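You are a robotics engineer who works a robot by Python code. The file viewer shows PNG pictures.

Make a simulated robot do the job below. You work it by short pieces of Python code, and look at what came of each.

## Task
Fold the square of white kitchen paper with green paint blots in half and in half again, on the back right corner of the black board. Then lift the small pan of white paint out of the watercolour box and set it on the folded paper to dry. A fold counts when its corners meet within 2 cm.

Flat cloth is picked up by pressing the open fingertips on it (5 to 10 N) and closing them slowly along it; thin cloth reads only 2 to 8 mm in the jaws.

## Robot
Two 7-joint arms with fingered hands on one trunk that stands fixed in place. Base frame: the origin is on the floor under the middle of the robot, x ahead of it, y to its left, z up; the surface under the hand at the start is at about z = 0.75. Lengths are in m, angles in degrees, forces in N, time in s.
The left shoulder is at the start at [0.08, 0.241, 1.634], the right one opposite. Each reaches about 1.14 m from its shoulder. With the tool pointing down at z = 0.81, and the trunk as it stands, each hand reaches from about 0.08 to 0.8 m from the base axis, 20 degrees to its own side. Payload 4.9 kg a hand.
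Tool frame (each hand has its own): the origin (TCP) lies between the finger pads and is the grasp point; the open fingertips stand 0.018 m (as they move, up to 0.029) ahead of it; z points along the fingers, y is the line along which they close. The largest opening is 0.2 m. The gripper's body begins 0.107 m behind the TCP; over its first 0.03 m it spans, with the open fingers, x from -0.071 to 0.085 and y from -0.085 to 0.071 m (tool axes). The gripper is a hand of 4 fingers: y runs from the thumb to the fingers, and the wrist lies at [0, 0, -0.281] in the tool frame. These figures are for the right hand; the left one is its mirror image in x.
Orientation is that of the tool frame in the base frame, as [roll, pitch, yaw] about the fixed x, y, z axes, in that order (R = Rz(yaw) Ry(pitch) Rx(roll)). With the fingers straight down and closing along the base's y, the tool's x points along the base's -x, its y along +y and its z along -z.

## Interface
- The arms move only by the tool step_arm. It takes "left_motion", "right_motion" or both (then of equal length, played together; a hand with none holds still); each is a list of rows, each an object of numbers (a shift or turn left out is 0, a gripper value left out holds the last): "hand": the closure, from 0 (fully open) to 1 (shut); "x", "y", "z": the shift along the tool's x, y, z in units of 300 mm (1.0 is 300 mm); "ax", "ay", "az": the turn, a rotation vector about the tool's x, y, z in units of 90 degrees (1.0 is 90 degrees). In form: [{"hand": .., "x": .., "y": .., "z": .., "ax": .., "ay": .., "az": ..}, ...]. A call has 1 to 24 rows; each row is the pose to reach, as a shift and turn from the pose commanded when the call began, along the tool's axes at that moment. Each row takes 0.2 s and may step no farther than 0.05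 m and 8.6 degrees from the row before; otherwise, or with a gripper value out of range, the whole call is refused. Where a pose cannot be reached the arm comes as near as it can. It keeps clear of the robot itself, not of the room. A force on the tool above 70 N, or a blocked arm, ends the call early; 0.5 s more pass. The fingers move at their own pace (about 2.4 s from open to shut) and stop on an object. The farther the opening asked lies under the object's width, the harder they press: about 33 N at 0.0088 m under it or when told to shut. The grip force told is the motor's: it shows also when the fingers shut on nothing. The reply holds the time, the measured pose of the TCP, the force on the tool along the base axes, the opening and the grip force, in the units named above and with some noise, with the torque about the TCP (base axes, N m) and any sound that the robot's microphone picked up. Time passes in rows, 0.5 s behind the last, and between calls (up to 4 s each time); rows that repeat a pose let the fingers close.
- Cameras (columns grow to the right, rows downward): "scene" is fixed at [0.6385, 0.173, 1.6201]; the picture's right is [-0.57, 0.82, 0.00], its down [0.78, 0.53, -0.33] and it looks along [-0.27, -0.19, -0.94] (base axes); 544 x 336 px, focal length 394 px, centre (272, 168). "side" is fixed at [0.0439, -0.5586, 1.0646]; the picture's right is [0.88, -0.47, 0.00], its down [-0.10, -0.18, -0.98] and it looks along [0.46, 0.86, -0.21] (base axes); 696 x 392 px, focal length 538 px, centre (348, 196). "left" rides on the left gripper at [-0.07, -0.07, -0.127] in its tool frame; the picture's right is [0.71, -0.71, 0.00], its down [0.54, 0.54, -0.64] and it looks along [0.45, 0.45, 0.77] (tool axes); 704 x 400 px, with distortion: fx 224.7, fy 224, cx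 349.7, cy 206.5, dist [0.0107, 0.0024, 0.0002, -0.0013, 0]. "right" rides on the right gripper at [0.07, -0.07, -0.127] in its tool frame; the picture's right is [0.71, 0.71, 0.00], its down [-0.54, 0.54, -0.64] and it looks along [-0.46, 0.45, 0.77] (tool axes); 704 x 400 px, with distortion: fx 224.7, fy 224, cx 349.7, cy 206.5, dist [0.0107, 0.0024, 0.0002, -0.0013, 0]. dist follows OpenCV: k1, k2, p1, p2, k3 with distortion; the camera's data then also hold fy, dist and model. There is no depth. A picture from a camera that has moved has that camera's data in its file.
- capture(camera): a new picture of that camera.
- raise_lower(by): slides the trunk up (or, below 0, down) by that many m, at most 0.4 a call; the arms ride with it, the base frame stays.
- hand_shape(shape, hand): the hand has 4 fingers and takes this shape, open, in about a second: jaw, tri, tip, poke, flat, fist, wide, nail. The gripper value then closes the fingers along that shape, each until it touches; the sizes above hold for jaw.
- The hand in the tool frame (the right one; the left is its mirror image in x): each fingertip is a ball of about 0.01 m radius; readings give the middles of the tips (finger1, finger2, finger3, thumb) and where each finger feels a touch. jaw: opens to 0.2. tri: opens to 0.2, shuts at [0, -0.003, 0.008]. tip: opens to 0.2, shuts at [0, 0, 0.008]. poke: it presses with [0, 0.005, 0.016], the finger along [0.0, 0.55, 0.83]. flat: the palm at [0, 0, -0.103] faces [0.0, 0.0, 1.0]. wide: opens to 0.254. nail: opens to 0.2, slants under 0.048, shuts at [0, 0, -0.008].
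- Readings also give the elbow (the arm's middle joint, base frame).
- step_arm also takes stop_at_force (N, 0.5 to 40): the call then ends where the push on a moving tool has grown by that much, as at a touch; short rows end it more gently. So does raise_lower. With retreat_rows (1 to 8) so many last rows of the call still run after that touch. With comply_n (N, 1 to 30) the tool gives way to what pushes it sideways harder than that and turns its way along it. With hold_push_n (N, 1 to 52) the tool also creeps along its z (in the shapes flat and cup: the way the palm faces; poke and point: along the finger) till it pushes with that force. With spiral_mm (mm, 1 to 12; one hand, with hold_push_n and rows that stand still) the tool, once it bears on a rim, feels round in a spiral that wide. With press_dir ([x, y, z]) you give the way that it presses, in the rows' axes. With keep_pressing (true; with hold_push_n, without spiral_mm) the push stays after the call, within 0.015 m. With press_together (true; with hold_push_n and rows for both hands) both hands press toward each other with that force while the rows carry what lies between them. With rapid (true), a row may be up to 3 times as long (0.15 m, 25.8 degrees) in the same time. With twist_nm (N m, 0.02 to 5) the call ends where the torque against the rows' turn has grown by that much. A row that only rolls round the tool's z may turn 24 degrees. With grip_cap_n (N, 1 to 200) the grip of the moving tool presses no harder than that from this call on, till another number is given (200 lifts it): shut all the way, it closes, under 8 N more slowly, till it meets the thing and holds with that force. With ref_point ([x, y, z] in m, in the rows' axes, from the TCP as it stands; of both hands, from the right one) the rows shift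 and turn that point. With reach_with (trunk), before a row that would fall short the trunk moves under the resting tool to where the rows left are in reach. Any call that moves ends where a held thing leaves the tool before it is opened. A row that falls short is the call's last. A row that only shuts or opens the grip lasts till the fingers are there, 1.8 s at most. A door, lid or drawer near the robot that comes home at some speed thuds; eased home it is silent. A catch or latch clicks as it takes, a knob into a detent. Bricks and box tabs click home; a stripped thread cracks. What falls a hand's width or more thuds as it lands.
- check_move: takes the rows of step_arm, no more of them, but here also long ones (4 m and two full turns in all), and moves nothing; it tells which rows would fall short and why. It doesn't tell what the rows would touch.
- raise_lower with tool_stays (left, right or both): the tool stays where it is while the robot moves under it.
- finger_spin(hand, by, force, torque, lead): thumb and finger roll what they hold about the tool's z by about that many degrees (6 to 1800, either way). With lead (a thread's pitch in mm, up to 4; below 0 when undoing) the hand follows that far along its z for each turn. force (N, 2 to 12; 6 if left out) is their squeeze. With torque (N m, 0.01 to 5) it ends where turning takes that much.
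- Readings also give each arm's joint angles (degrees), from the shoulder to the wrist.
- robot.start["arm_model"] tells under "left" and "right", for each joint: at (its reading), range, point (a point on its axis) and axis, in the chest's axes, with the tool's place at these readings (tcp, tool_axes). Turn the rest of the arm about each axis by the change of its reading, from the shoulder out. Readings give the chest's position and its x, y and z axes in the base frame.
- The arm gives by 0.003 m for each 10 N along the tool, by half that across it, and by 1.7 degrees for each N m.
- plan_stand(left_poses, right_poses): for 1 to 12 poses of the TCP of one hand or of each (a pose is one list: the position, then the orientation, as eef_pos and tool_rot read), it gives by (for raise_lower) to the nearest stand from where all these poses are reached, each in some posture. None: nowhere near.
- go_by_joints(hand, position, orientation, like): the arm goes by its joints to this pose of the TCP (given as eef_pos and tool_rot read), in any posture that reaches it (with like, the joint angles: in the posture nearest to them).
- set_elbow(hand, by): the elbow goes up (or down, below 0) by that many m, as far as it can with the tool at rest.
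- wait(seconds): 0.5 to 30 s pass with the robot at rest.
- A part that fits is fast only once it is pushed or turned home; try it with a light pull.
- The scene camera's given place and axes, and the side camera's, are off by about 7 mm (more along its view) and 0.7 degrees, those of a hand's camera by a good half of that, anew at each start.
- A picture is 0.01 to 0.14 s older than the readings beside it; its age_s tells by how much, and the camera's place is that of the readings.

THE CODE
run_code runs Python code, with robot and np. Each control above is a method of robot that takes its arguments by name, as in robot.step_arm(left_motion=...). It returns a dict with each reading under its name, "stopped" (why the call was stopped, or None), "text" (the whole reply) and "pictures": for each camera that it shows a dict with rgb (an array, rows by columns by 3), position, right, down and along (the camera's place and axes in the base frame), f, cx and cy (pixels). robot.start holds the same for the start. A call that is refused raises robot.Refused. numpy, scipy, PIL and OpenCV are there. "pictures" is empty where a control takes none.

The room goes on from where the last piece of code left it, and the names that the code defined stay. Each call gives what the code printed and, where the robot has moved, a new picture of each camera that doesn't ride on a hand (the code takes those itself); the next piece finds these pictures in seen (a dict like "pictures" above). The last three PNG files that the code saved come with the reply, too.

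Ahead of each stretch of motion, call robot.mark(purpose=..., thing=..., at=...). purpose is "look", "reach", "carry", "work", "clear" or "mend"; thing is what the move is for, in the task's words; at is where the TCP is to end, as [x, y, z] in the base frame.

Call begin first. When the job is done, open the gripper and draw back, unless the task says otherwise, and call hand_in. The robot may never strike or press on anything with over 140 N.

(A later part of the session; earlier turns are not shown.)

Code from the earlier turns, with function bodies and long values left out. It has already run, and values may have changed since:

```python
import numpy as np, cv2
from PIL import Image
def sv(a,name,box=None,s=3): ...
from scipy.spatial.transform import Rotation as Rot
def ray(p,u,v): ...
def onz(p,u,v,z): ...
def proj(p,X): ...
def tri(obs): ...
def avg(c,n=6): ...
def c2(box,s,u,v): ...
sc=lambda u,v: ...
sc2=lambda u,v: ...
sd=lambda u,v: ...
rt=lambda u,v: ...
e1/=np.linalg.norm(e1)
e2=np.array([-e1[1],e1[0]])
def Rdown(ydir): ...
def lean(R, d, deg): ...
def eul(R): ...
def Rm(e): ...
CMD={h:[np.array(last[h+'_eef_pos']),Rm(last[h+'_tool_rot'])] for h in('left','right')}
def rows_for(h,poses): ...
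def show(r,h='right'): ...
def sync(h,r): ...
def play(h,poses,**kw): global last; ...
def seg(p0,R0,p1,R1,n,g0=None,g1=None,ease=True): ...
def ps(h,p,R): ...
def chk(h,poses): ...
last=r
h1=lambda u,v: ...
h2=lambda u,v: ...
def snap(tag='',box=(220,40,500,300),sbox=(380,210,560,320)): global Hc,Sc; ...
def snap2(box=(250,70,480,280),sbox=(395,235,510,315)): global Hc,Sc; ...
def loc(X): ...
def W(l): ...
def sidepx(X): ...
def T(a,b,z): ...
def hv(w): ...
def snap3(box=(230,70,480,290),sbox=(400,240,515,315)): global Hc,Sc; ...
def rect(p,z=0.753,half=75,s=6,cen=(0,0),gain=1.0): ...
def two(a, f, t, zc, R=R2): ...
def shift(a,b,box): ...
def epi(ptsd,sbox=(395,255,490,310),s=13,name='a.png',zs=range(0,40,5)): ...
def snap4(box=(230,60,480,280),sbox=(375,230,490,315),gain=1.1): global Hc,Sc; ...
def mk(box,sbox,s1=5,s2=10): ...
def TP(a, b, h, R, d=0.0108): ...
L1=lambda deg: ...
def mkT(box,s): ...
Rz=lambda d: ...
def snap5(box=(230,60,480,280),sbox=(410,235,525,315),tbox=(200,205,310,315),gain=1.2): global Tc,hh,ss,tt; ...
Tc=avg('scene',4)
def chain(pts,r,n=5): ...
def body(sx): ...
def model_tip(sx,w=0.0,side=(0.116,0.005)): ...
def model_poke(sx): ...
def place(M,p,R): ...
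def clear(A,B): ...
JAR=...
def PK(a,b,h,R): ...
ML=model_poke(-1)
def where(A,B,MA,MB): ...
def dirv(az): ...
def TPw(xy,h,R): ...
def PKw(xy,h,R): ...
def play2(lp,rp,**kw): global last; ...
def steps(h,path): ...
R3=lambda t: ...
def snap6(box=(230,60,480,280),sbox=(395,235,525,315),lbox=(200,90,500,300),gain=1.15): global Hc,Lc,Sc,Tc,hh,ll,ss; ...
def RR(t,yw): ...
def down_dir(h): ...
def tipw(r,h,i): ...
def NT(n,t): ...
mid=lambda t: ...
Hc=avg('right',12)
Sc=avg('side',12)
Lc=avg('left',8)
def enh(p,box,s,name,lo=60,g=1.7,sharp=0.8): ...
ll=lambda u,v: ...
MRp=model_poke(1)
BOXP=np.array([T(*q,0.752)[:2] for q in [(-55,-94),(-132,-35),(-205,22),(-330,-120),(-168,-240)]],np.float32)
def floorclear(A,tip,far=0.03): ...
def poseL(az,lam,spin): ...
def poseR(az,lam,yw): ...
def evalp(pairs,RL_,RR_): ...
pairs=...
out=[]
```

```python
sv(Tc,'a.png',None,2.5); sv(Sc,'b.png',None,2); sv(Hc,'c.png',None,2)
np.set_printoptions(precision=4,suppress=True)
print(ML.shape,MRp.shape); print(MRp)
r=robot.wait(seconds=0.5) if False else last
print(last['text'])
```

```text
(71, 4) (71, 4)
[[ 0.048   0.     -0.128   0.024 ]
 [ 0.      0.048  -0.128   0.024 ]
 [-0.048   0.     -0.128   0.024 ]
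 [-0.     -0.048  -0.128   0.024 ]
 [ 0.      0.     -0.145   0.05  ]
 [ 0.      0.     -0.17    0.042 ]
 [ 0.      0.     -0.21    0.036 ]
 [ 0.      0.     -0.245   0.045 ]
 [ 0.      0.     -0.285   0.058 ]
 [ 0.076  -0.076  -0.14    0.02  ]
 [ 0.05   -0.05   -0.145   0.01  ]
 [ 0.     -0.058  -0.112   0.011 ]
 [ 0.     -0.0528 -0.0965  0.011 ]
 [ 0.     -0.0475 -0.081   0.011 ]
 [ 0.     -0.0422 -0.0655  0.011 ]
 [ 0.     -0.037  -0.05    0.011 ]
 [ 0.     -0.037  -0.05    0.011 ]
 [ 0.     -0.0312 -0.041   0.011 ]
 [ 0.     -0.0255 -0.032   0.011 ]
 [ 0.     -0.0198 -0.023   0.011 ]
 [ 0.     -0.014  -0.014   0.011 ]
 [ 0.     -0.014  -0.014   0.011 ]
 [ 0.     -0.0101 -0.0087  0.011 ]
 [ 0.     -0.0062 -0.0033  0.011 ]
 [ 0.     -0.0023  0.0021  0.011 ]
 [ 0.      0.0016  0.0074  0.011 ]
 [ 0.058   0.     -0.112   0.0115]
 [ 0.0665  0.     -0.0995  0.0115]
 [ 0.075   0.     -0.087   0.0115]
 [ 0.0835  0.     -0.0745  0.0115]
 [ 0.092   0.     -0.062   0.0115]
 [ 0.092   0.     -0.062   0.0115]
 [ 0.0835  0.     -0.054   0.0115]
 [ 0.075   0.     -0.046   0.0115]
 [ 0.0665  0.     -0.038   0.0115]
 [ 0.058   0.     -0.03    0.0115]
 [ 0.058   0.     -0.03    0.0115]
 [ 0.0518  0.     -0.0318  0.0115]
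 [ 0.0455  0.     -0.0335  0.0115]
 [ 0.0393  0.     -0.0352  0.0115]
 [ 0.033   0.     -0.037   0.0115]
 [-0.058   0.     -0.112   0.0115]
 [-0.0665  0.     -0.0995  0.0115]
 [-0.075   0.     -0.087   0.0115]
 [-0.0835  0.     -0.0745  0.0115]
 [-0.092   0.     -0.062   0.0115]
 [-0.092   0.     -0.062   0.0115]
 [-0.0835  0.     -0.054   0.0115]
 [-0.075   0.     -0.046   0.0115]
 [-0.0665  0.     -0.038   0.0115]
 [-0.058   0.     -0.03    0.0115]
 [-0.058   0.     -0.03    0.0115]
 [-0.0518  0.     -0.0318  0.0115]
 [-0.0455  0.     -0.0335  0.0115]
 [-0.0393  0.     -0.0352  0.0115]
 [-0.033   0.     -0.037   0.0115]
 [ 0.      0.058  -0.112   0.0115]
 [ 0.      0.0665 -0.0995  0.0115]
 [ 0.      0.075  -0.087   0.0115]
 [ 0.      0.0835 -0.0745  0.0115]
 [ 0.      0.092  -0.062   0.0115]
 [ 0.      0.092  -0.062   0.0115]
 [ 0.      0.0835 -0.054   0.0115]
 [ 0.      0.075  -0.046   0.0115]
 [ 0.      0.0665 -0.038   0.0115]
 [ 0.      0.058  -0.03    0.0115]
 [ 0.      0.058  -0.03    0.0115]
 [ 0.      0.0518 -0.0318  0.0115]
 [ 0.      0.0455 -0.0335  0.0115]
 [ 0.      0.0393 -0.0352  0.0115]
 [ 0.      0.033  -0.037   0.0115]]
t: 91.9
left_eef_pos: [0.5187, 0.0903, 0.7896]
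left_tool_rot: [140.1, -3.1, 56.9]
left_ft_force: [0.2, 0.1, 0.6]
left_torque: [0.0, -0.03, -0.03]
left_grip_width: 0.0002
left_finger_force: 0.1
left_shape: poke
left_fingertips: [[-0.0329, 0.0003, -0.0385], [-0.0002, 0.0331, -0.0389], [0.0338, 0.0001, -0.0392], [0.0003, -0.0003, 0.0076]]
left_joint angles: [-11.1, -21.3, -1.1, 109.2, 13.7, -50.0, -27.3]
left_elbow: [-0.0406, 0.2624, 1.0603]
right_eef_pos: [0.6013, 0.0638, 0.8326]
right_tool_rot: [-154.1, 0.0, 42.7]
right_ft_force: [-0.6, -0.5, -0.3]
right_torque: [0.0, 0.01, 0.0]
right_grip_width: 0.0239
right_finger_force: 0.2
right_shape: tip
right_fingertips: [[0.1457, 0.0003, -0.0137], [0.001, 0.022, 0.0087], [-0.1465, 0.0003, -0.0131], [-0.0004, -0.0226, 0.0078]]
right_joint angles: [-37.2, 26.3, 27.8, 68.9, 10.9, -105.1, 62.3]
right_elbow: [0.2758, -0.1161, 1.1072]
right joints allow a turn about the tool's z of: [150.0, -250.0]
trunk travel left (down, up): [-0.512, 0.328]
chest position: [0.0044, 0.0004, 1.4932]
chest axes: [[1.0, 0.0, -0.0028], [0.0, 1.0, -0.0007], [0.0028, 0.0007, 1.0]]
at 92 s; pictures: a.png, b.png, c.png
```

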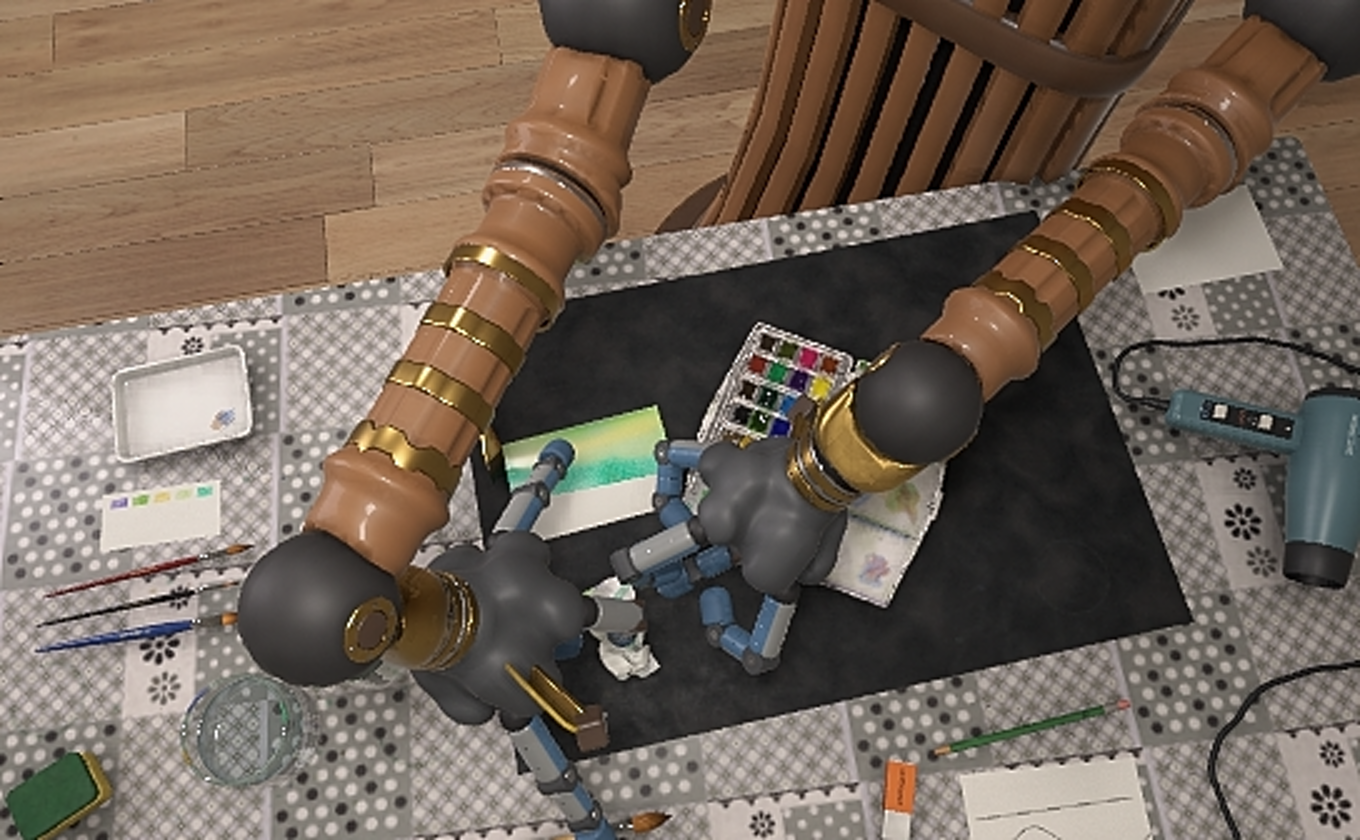

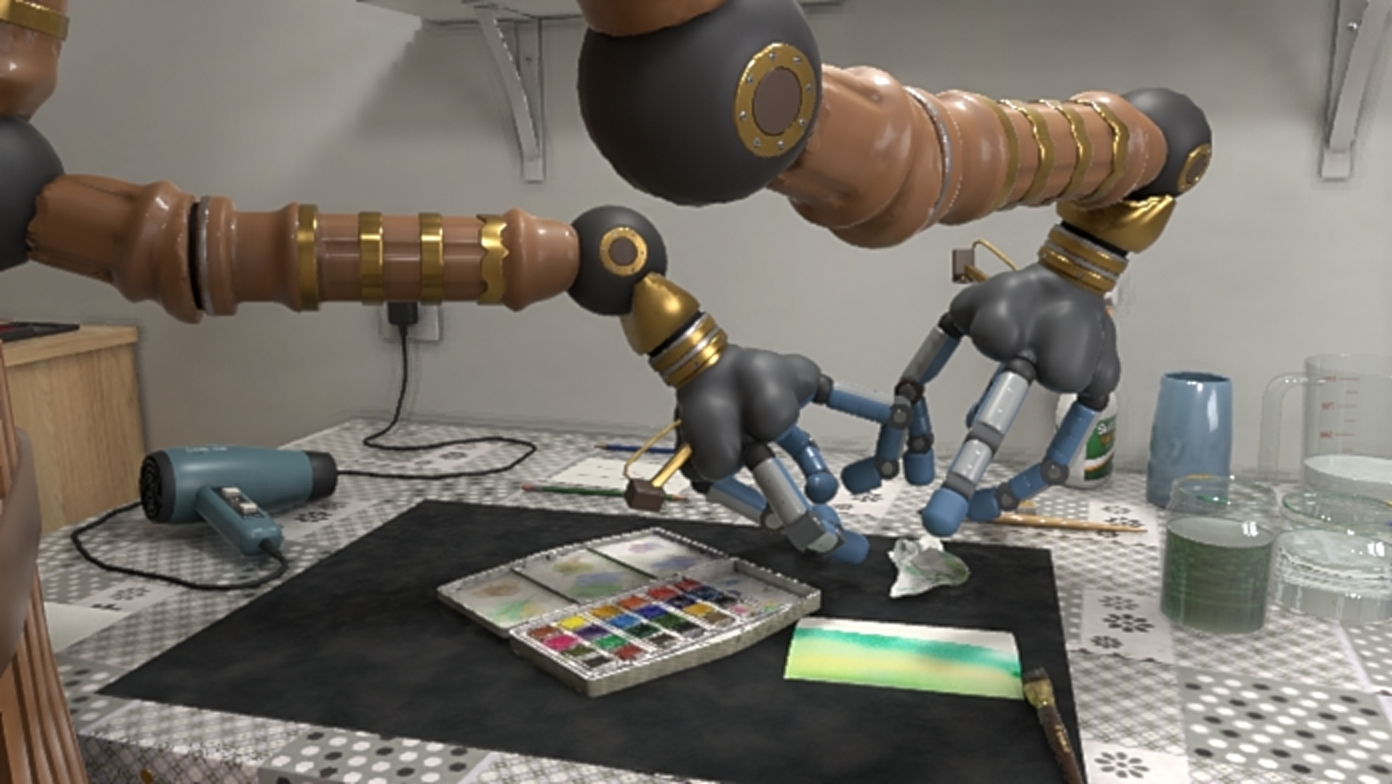

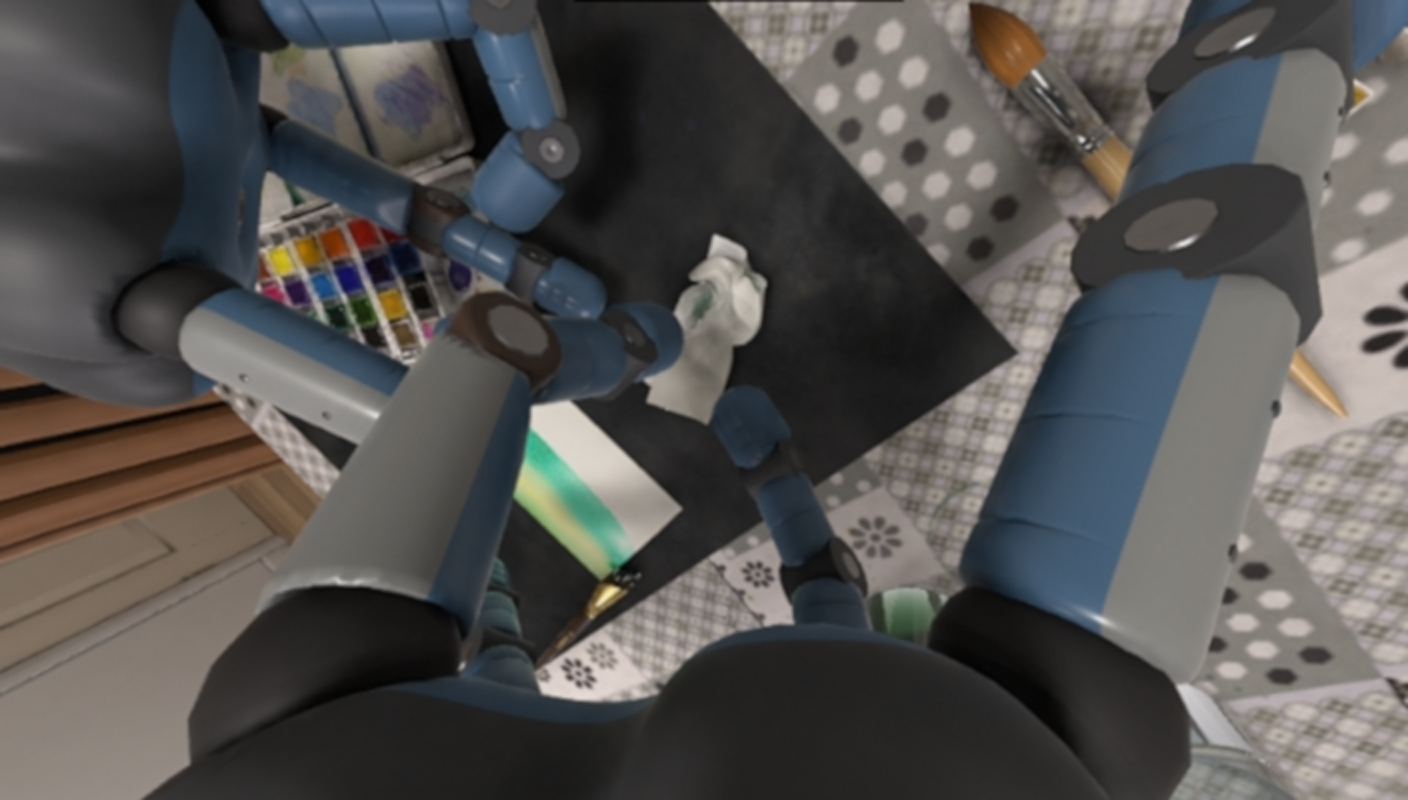

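```python
A=place(ML,CMD['left'][0],CMD['left'][1])
for w in (0.024,0.1,0.2):
    try:
        B=place(model_tip(w),*CMD['right']); print(w,clear(A,B),clear(B,JAR))
    except Exception as e: print(e)
print(clear(A,place(MRp,*CMD['right'])))
Image.fromarray(rect(Hc,0.757,70,7,(15,-25),1.2)).save('a.png')
Image.fromarray(rect(Tc,0.757,70,7,(15,-25),1.0)).save('b.png')
print(loc(np.array(Hc['position'])),loc(np.array(Lc['position'])),loc(np.array(Sc['position'])),loc(np.array(Tc['position'])))
```

```text
0.024 0.02361285324979478 0.0671570044905706
0.1 0.02361285324979478 0.0671570044905706
0.2 0.02361285324979478 0.0671570044905706
0.028177334912486956
[ 40.1741  57.4743 224.2   ] [-167.9014 -130.054    86.7   ] [   0.5228 -845.7944  312.6   ] [ -3.1574  96.9538 868.1   ]
at 92 s; pictures: a.png, b.png
```

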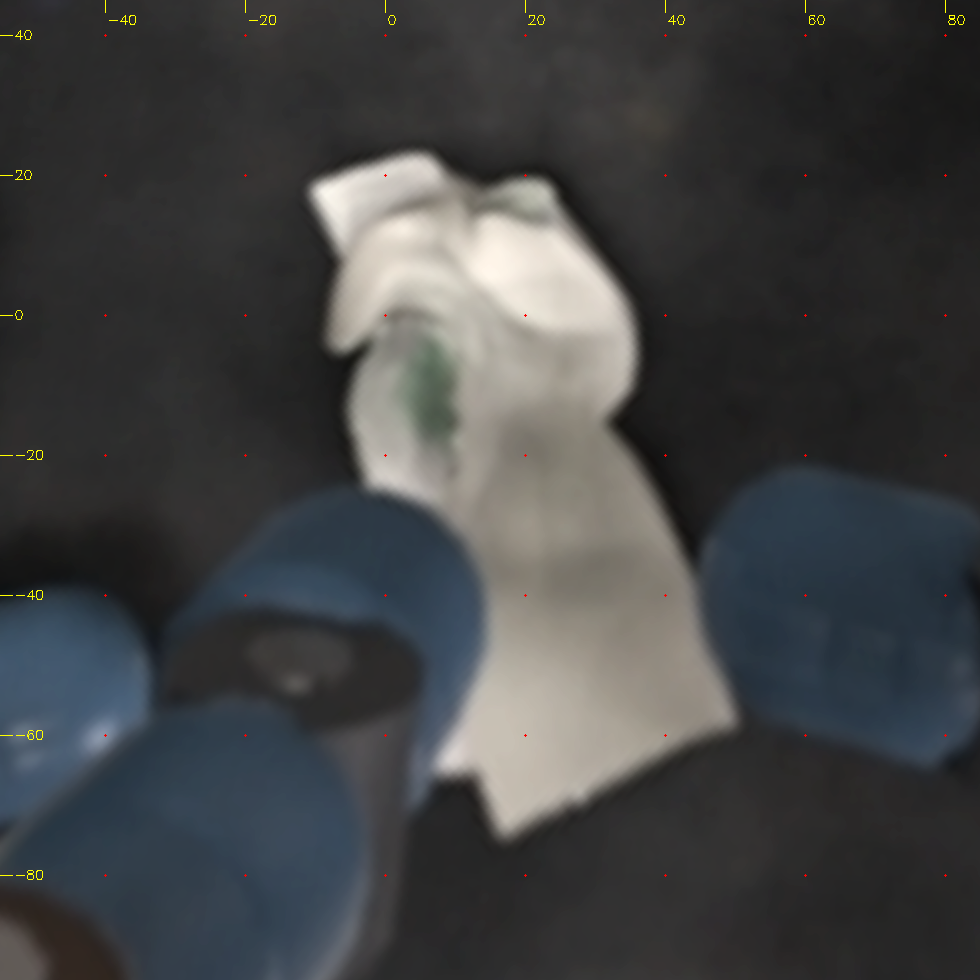

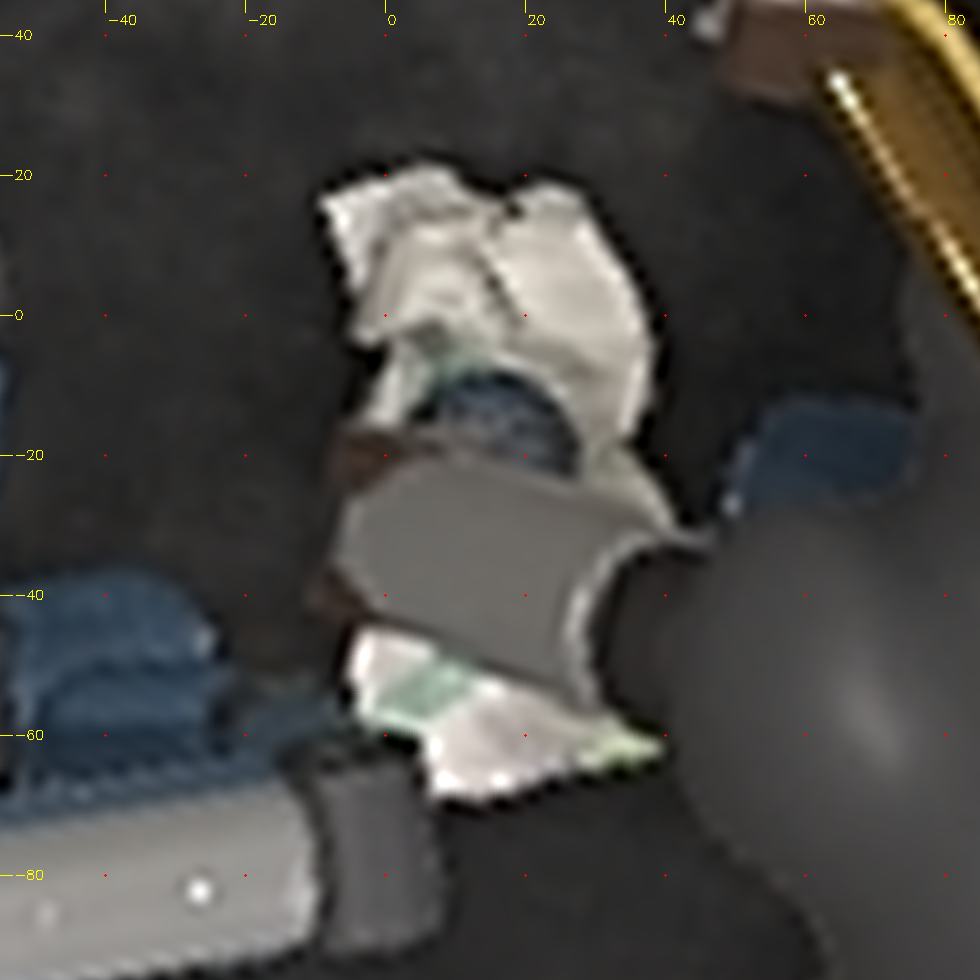

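```python
for w in (0.024,0.1,0.2):
    B=place(model_tip(1,w,(0.145,-0.013)),*CMD['right']); print(w,round(clear(A,B),3),round(clear(B,JAR),3))
res=[]
pairs=[((3,-22,11),(8,-62,16)),((3,-22,11),(22,-52,14)),((3,-22,11),(45,-48,12)),((3,-22,11),(95,-45,12))]
for az in (135,150,165,175,190):
  for lam in (35,40,45):
    for sp in (-10,0,10,20):
      RL_=poseL(az,lam,sp)
      for ar in (-70,-50,-25,0):
        for lr in (12,18,24,30):
          for yw in (-60,-45,-30):
            RR_=poseR(ar,lr,yw)
            h_,e_=evalp(pairs,RL_,RR_)
            fd=RR_@np.array([0,.55,.83]); res.append((min(h_.min(),e_.min()+0.006),h_.min(),e_.min(),az,lam,sp,ar,lr,yw,round(np.degrees(np.arcsin(fd[:2]@e1))),round(np.degrees(np.arcsin(fd[:2]@e2)))))
res.sort(reverse=True)
for q in res[:14]: print(q)
print()
for q in [q for q in res if q[9]>=10][:10]: print(q)
```

```text
0.024 0.02 0.064
0.1 0.018 0.046
0.2 0.023 0.02
(np.float64(0.012), np.float64(0.014), np.float64(0.006), 135, 45, 20, -70, 30, -45, 13, 4)
(np.float64(0.012), np.float64(0.013), np.float64(0.006), 150, 45, 20, -70, 30, -45, 13, 4)
(np.float64(0.011), np.float64(0.011), np.float64(0.007), 150, 45, 20, -50, 24, -45, 8, -5)
(np.float64(0.011), np.float64(0.011), np.float64(0.007), 150, 45, 20, -70, 24, -45, 15, -2)
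(np.float64(0.011), np.float64(0.011), np.float64(0.006), 150, 45, 10, -70, 30, -45, 13, 4)
(np.float64(0.01), np.float64(0.01), np.float64(0.006), 165, 45, 10, -70, 30, -45, 13, 4)
(np.float64(0.009), np.float64(0.009), np.float64(0.006), 150, 40, 20, -70, 30, -45, 13, 4)
(np.float64(0.009), np.float64(0.009), np.float64(0.006), 135, 40, 20, -70, 30, -45, 13, 4)
(np.float64(0.008), np.float64(0.008), np.float64(0.007), 165, 45, 10, -50, 24, -45, 8, -5)
(np.float64(0.008), np.float64(0.008), np.float64(0.007), 165, 45, 10, -70, 24, -45, 15, -2)
(np.float64(0.008), np.float64(0.008), np.float64(0.006), 150, 40, 10, -70, 30, -45, 13, 4)
(np.float64(0.008), np.float64(0.008), np.float64(0.003), 150, 45, 20, -70, 30, -30, 18, 10)
(np.float64(0.007), np.float64(0.007), np.float64(0.01), 150, 40, 20, -70, 24, -45, 15, -2)
(np.float64(0.007), np.float64(0.007), np.float64(0.008), 150, 40, 20, -50, 24, -45, 8, -5)

(np.float64(0.012), np.float64(0.014), np.float64(0.006), 135, 45, 20, -70, 30, -45, 13, 4)
(np.float64(0.012), np.float64(0.013), np.float64(0.006), 150, 45, 20, -70, 30, -45, 13, 4)
(np.float64(0.011), np.float64(0.011), np.float64(0.007), 150, 45, 20, -70, 24, -45, 15, -2)
(np.float64(0.011), np.float64(0.011), np.float64(0.006), 150, 45, 10, -70, 30, -45, 13, 4)
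(np.float64(0.01), np.float64(0.01), np.float64(0.006), 165, 45, 10, -70, 30, -45, 13, 4)
(np.float64(0.009), np.float64(0.009), np.float64(0.006), 150, 40, 20, -70, 30, -45, 13, 4)
(np.float64(0.009), np.float64(0.009), np.float64(0.006), 135, 40, 20, -70, 30, -45, 13, 4)
(np.float64(0.008), np.float64(0.008), np.float64(0.007), 165, 45, 10, -70, 24, -45, 15, -2)
(np.float64(0.008), np.float64(0.008), np.float64(0.006), 150, 40, 10, -70, 30, -45, 13, 4)
(np.float64(0.008), np.float64(0.008), np.float64(0.003), 150, 45, 20, -70, 30, -30, 18, 10)
at 92 s; pictures: none, as the robot has not moved
```

```python
RLa=poseL(150,44,18); RRa=poseR(-68,29,-45)
pl=PK(3,-22,24,RLa); pr=PK(8,-78,40,RRa)
robot.mark(purpose='mend',thing='kitchen paper: open the crumpled fold',at=[float(x) for x in pr])
r=robot.hand_shape(shape='poke',hand='right'); print(r['right_fingertips'],r['stopped'])
def curve(h,pts,R1_,n):
    # smooth path through waypoints (TCP), orientation slerped
    from scipy.interpolate import PchipInterpolator as PI
    p0,R0=CMD[h];P=np.array([p0]+list(pts));s=np.r_[0,np.cumsum(np.linalg.norm(np.diff(P,axis=0),axis=1)+1e-6)];s/=s[-1]
    f=PI(s,P) if len(P)>2 else (lambda t:P[0]+(P[1]-P[0])*t)
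    rv=Rot.from_matrix(R1_@R0.T).as_rotvec();out=[]
    for i in range(1,n+1):
        t=i/n;t=0.5*t+0.5*(3*t*t-2*t**3)
        out.append((f(t),Rot.from_rotvec(rv*t).as_matrix()@R0,None))
    return out
def pathclear(lp,rp):
    hc=[];ec=[]
    for a,b in zip(lp,rp):
        A=place(ML,a[0],a[1]);B=place(MRp,b[0],b[1])
        hc.append(clear(A,B));ec.append(min(floorclear(A,a[0]+a[1]@np.array([0,.0016,.0074])),floorclear(B,b[0]+b[1]@np.array([0,.0016,.0074])),clear(B,JAR)))
    return np.round(hc,3),np.round(ec,3)
def hold(h,n): return [(CMD[h][0],CMD[h][1],None)]*n
lp=curve('left',[PK(-12,-25,34,RLa),pl],RLa,9); rp=curve('right',[PK(28,-70,75,RRa),pr],RRa,9)
print(steps('left',lp),steps('right',rp),pathclear(lp,rp)); chk('left',lp); chk('right',rp)
```

```text
[[0.0316, 0.001, -0.0353], [0.0, 0.0327, -0.0369], [-0.0325, 0.0005, -0.0368], [0.0004, 0.0066, 0.0041]] None
(np.float64(0.006), np.float64(3.8)) (np.float64(0.014), np.float64(5.7)) (array([0.017, 0.006, 0.008, 0.019, 0.029, 0.036, 0.034, 0.026, 0.019]), array([0.024, 0.023, 0.029, 0.032, 0.032, 0.031, 0.028, 0.024, 0.021]))
every row is in reach
left fingertips at the last pose, as now bent (base frame): [[0.528, 0.09, 0.814], [0.573, 0.091, 0.829], [0.583, 0.128, 0.799], [0.567, 0.079, 0.773]]
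every row is in reach
right fingertips at the last pose, as now bent (base frame): [[0.56, 0.014, 0.833], [0.533, -0.018, 0.814], [0.496, 0.01, 0.822], [0.535, 0.024, 0.789]]
at 93 s; pictures: scene, side
```

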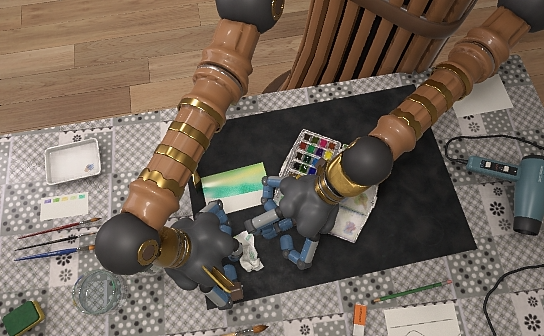

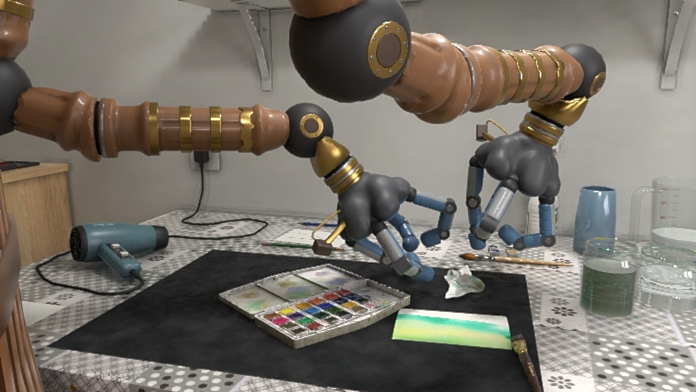

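```python
pl=PK(1,-26,26,RLa)
lp=hold('left',2)+curve('left',[PK(-14,-30,33,RLa),pl],RLa,7); rp=curve('right',[PK(32,-72,75,RRa),PK(10,-84,42,RRa)],RRa,9)
print(steps('left',lp),steps('right',rp),pathclear(lp,rp))
print([ (np.round(np.array([d[:2]@e1,d[:2]@e2,d[2]]),2)) for d in (RLa@np.array([0,.55,.83]),RRa@np.array([0,.55,.83]))])
if pathclear(lp,rp)[0].min()>0.012:
    play2(lp,rp); snap6(box=(230,90,480,310))
```

```text
(np.float64(0.007), np.float64(4.9)) (np.float64(0.015), np.float64(5.7)) (array([0.022, 0.017, 0.013, 0.017, 0.026, 0.032, 0.038, 0.03 , 0.024]), array([0.023, 0.021, 0.026, 0.032, 0.032, 0.031, 0.029, 0.025, 0.023]))
[array([ 0.91, -0.33, -0.23]), array([ 0.21,  0.04, -0.97])]
t 95.8 stopped None | pos [0.5611, 0.0831, 0.7805] rot [137.3, 12.7, 34.0] F [0.1, 0.5, 0.8] w 0.0002 gf 0.0
t 95.8 stopped None | pos [0.5314, 0.0212, 0.7986] rot [-153.1, -11.1, 3.2] F [0.4, -0.6, 0.9] w 0.0 gf 0.0
at 96 s; pictures: scene, side, a.png, b.png, c.png
```

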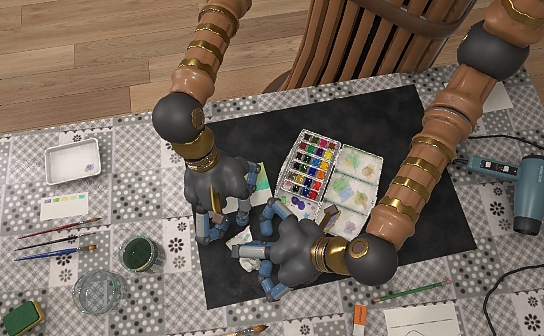

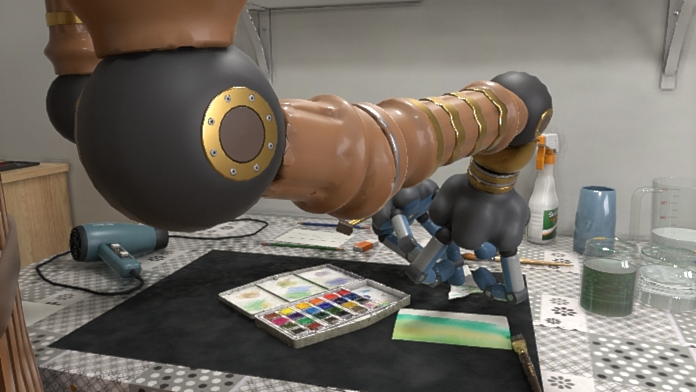

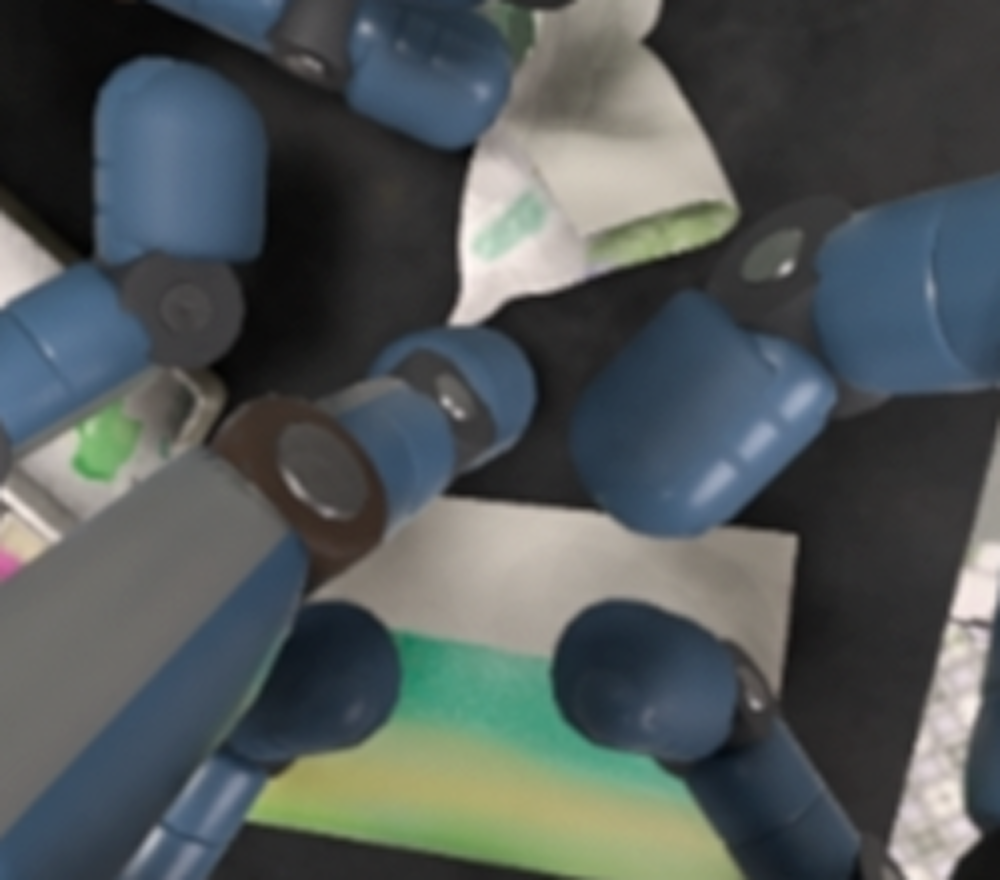

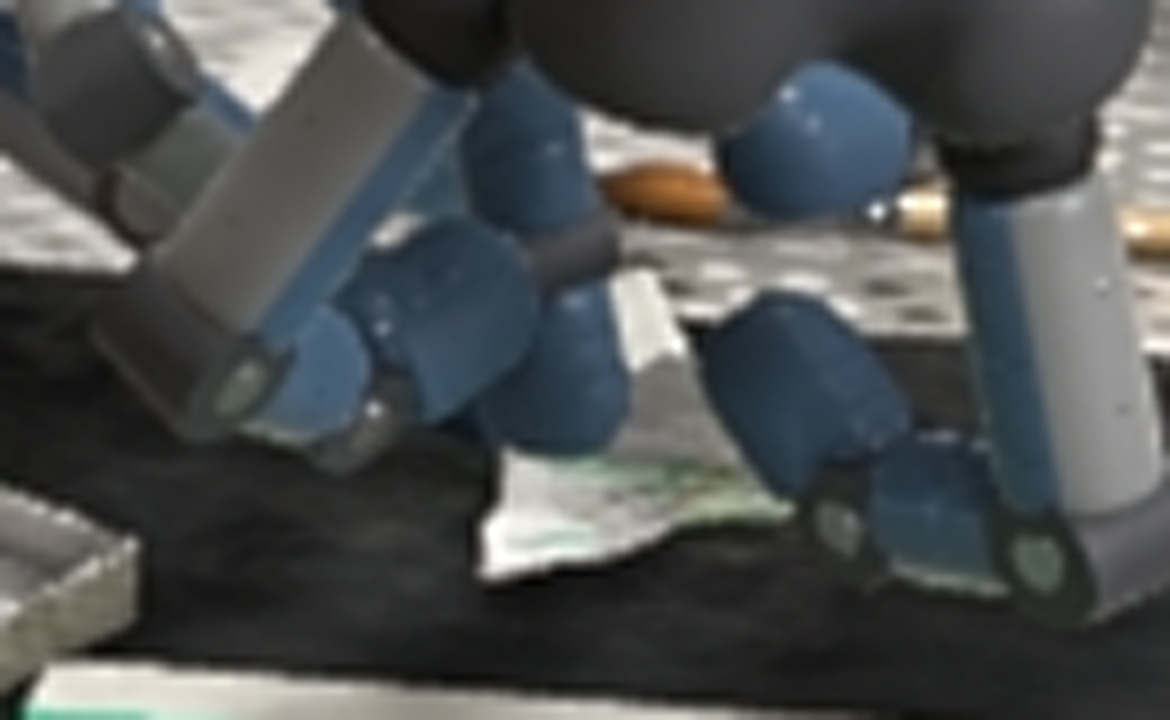

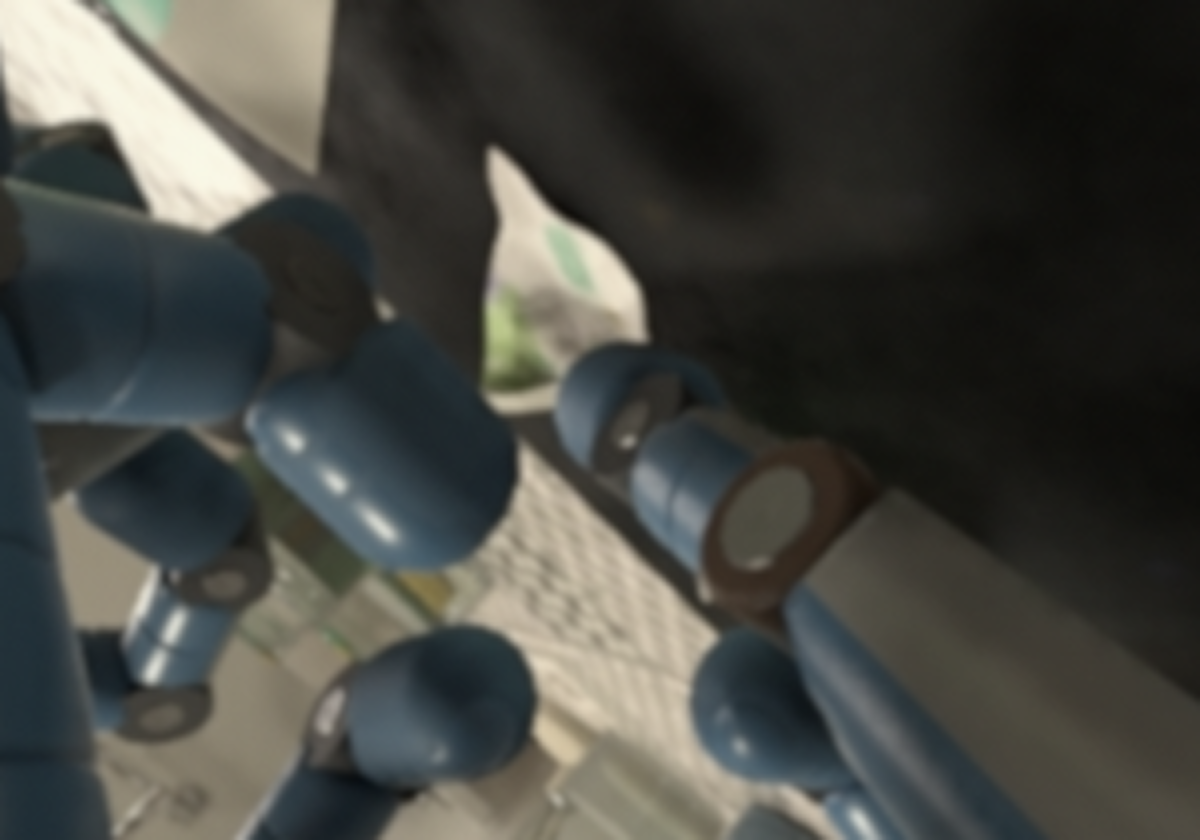

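```python
def ball(h,r=None):
    r=r or last; return loc(tipw(r,h,3))
def top(z=0.755,half=70,s=7,cen=(15,-25),name='a.png',p=None,gain=1.15,balls=True):
    p=p or Hc; im=rect(p,z,half,s,cen,gain)
    if balls:
        for h,c in (('left',(255,0,255)),('right',(0,255,255))):
            b=ball(h); cv2.drawMarker(im,(int((b[0]-cen[0]+half)*s),int((half-(b[1]-cen[1]))*s)),c,cv2.MARKER_CROSS,14,1)
    Image.fromarray(im).save(name)
top(); print(ball('left'),ball('right'),loc(np.array(Hc['position'])))
sv(Hc,'b.png',None,2)
```

```text
[ -1.6134 -23.9938  22.7869] [  9.1575 -84.7528  40.2012] [ 37.7709 -58.255  200.6   ]
at 96 s; pictures: a.png, b.png
```

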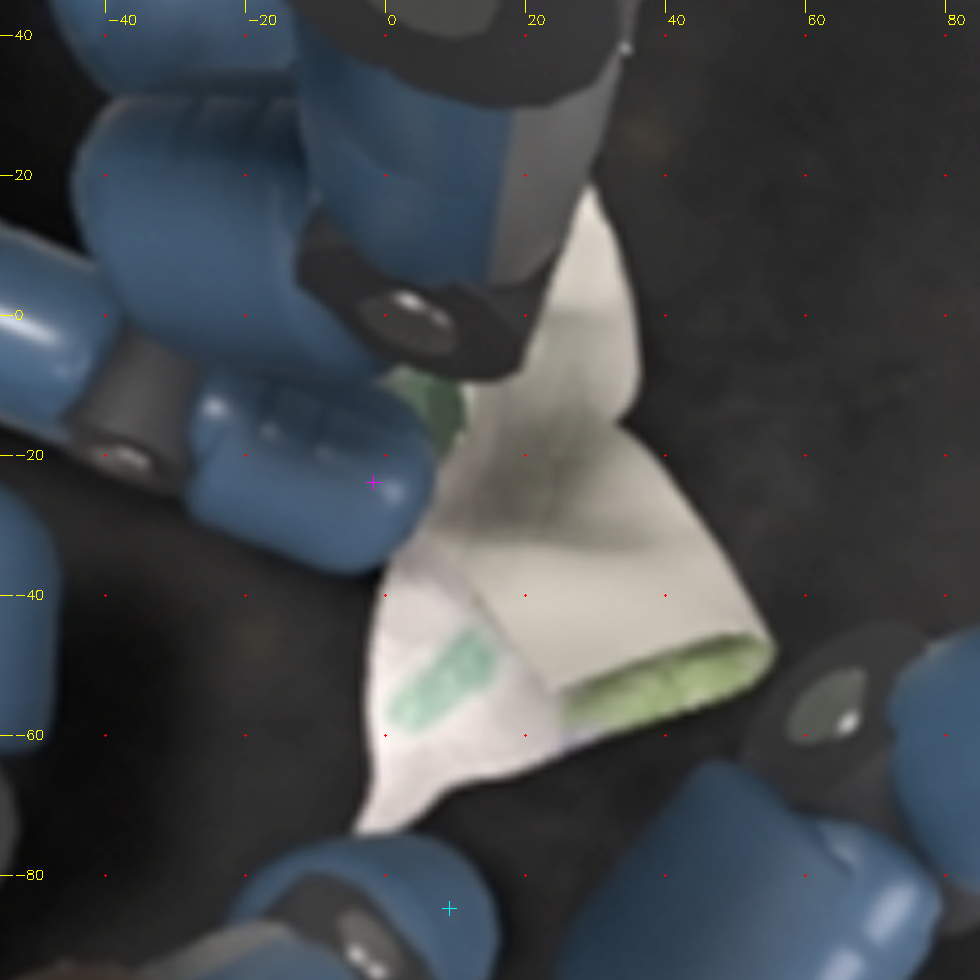

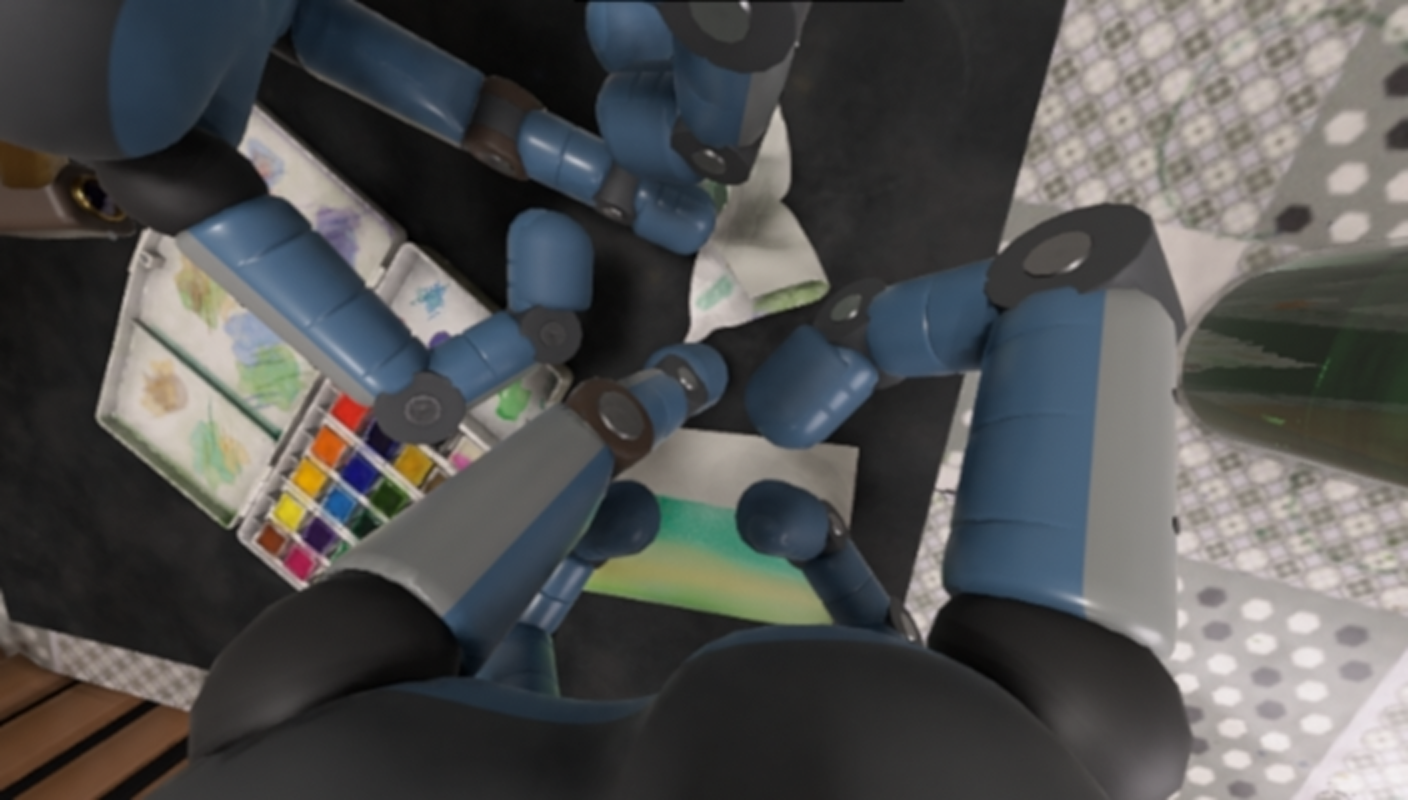

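```python
def pin(h,a,b,R,F=5,n=3,via=None,h0=14,keep=True,nv=4):
    if via is not None or True:
        pts=([PK(*v,R) for v in via] if via else [])+[PK(a,b,h0,R)]
        p=curve(h,pts,R,nv); s=steps(h,p); assert s[0]<0.05 and s[1]<8.5,s
        play(h,p)
    r=play(h,hold(h,n),hold_push_n=F,press_dir=down_dir(h),keep_pressing=keep)
    print(h,'ball',ball(h,r)); return r
robot.mark(purpose='mend',thing='kitchen paper: pin the bottom layer',at=[float(x) for x in PK(4,-19,10.5,RLa)])
r=pin('left',4,-19,RLa,5,nv=3)
snap6(box=(230,90,480,310)); top()
rp=curve('right',[PK(8,-68,20,RRa),PK(12,-58,15,RRa),PK(28,-52,15,RRa),PK(48,-50,15,RRa)],RRa,10)
print(steps('right',rp),pathclear(hold('left',10),rp))
```

```text
t 96.9 stopped None | pos [0.5677, 0.084, 0.7686] rot [137.4, 12.6, 34.0] F [-0.3, -0.3, 1.2] w 0.0002 gf 0.0
t 98.2 stopped None | pos [0.5674, 0.0854, 0.7664] rot [137.4, 12.5, 34.0] F [-1.4, 0.5, 3.0] w 0.0002 gf 0.0
left ball [  3.2508 -17.7036  11.3229]
(np.float64(0.01), np.float64(0.0)) (array([0.025, 0.021, 0.018, 0.015, 0.017, 0.018, 0.02 , 0.02 , 0.021,
       0.022]), array([0.007, 0.007, 0.007, 0.007, 0.007, 0.007, 0.007, 0.007, 0.007,
       0.007]))
at 98 s; pictures: scene, side, b.png, c.png, a.png
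```

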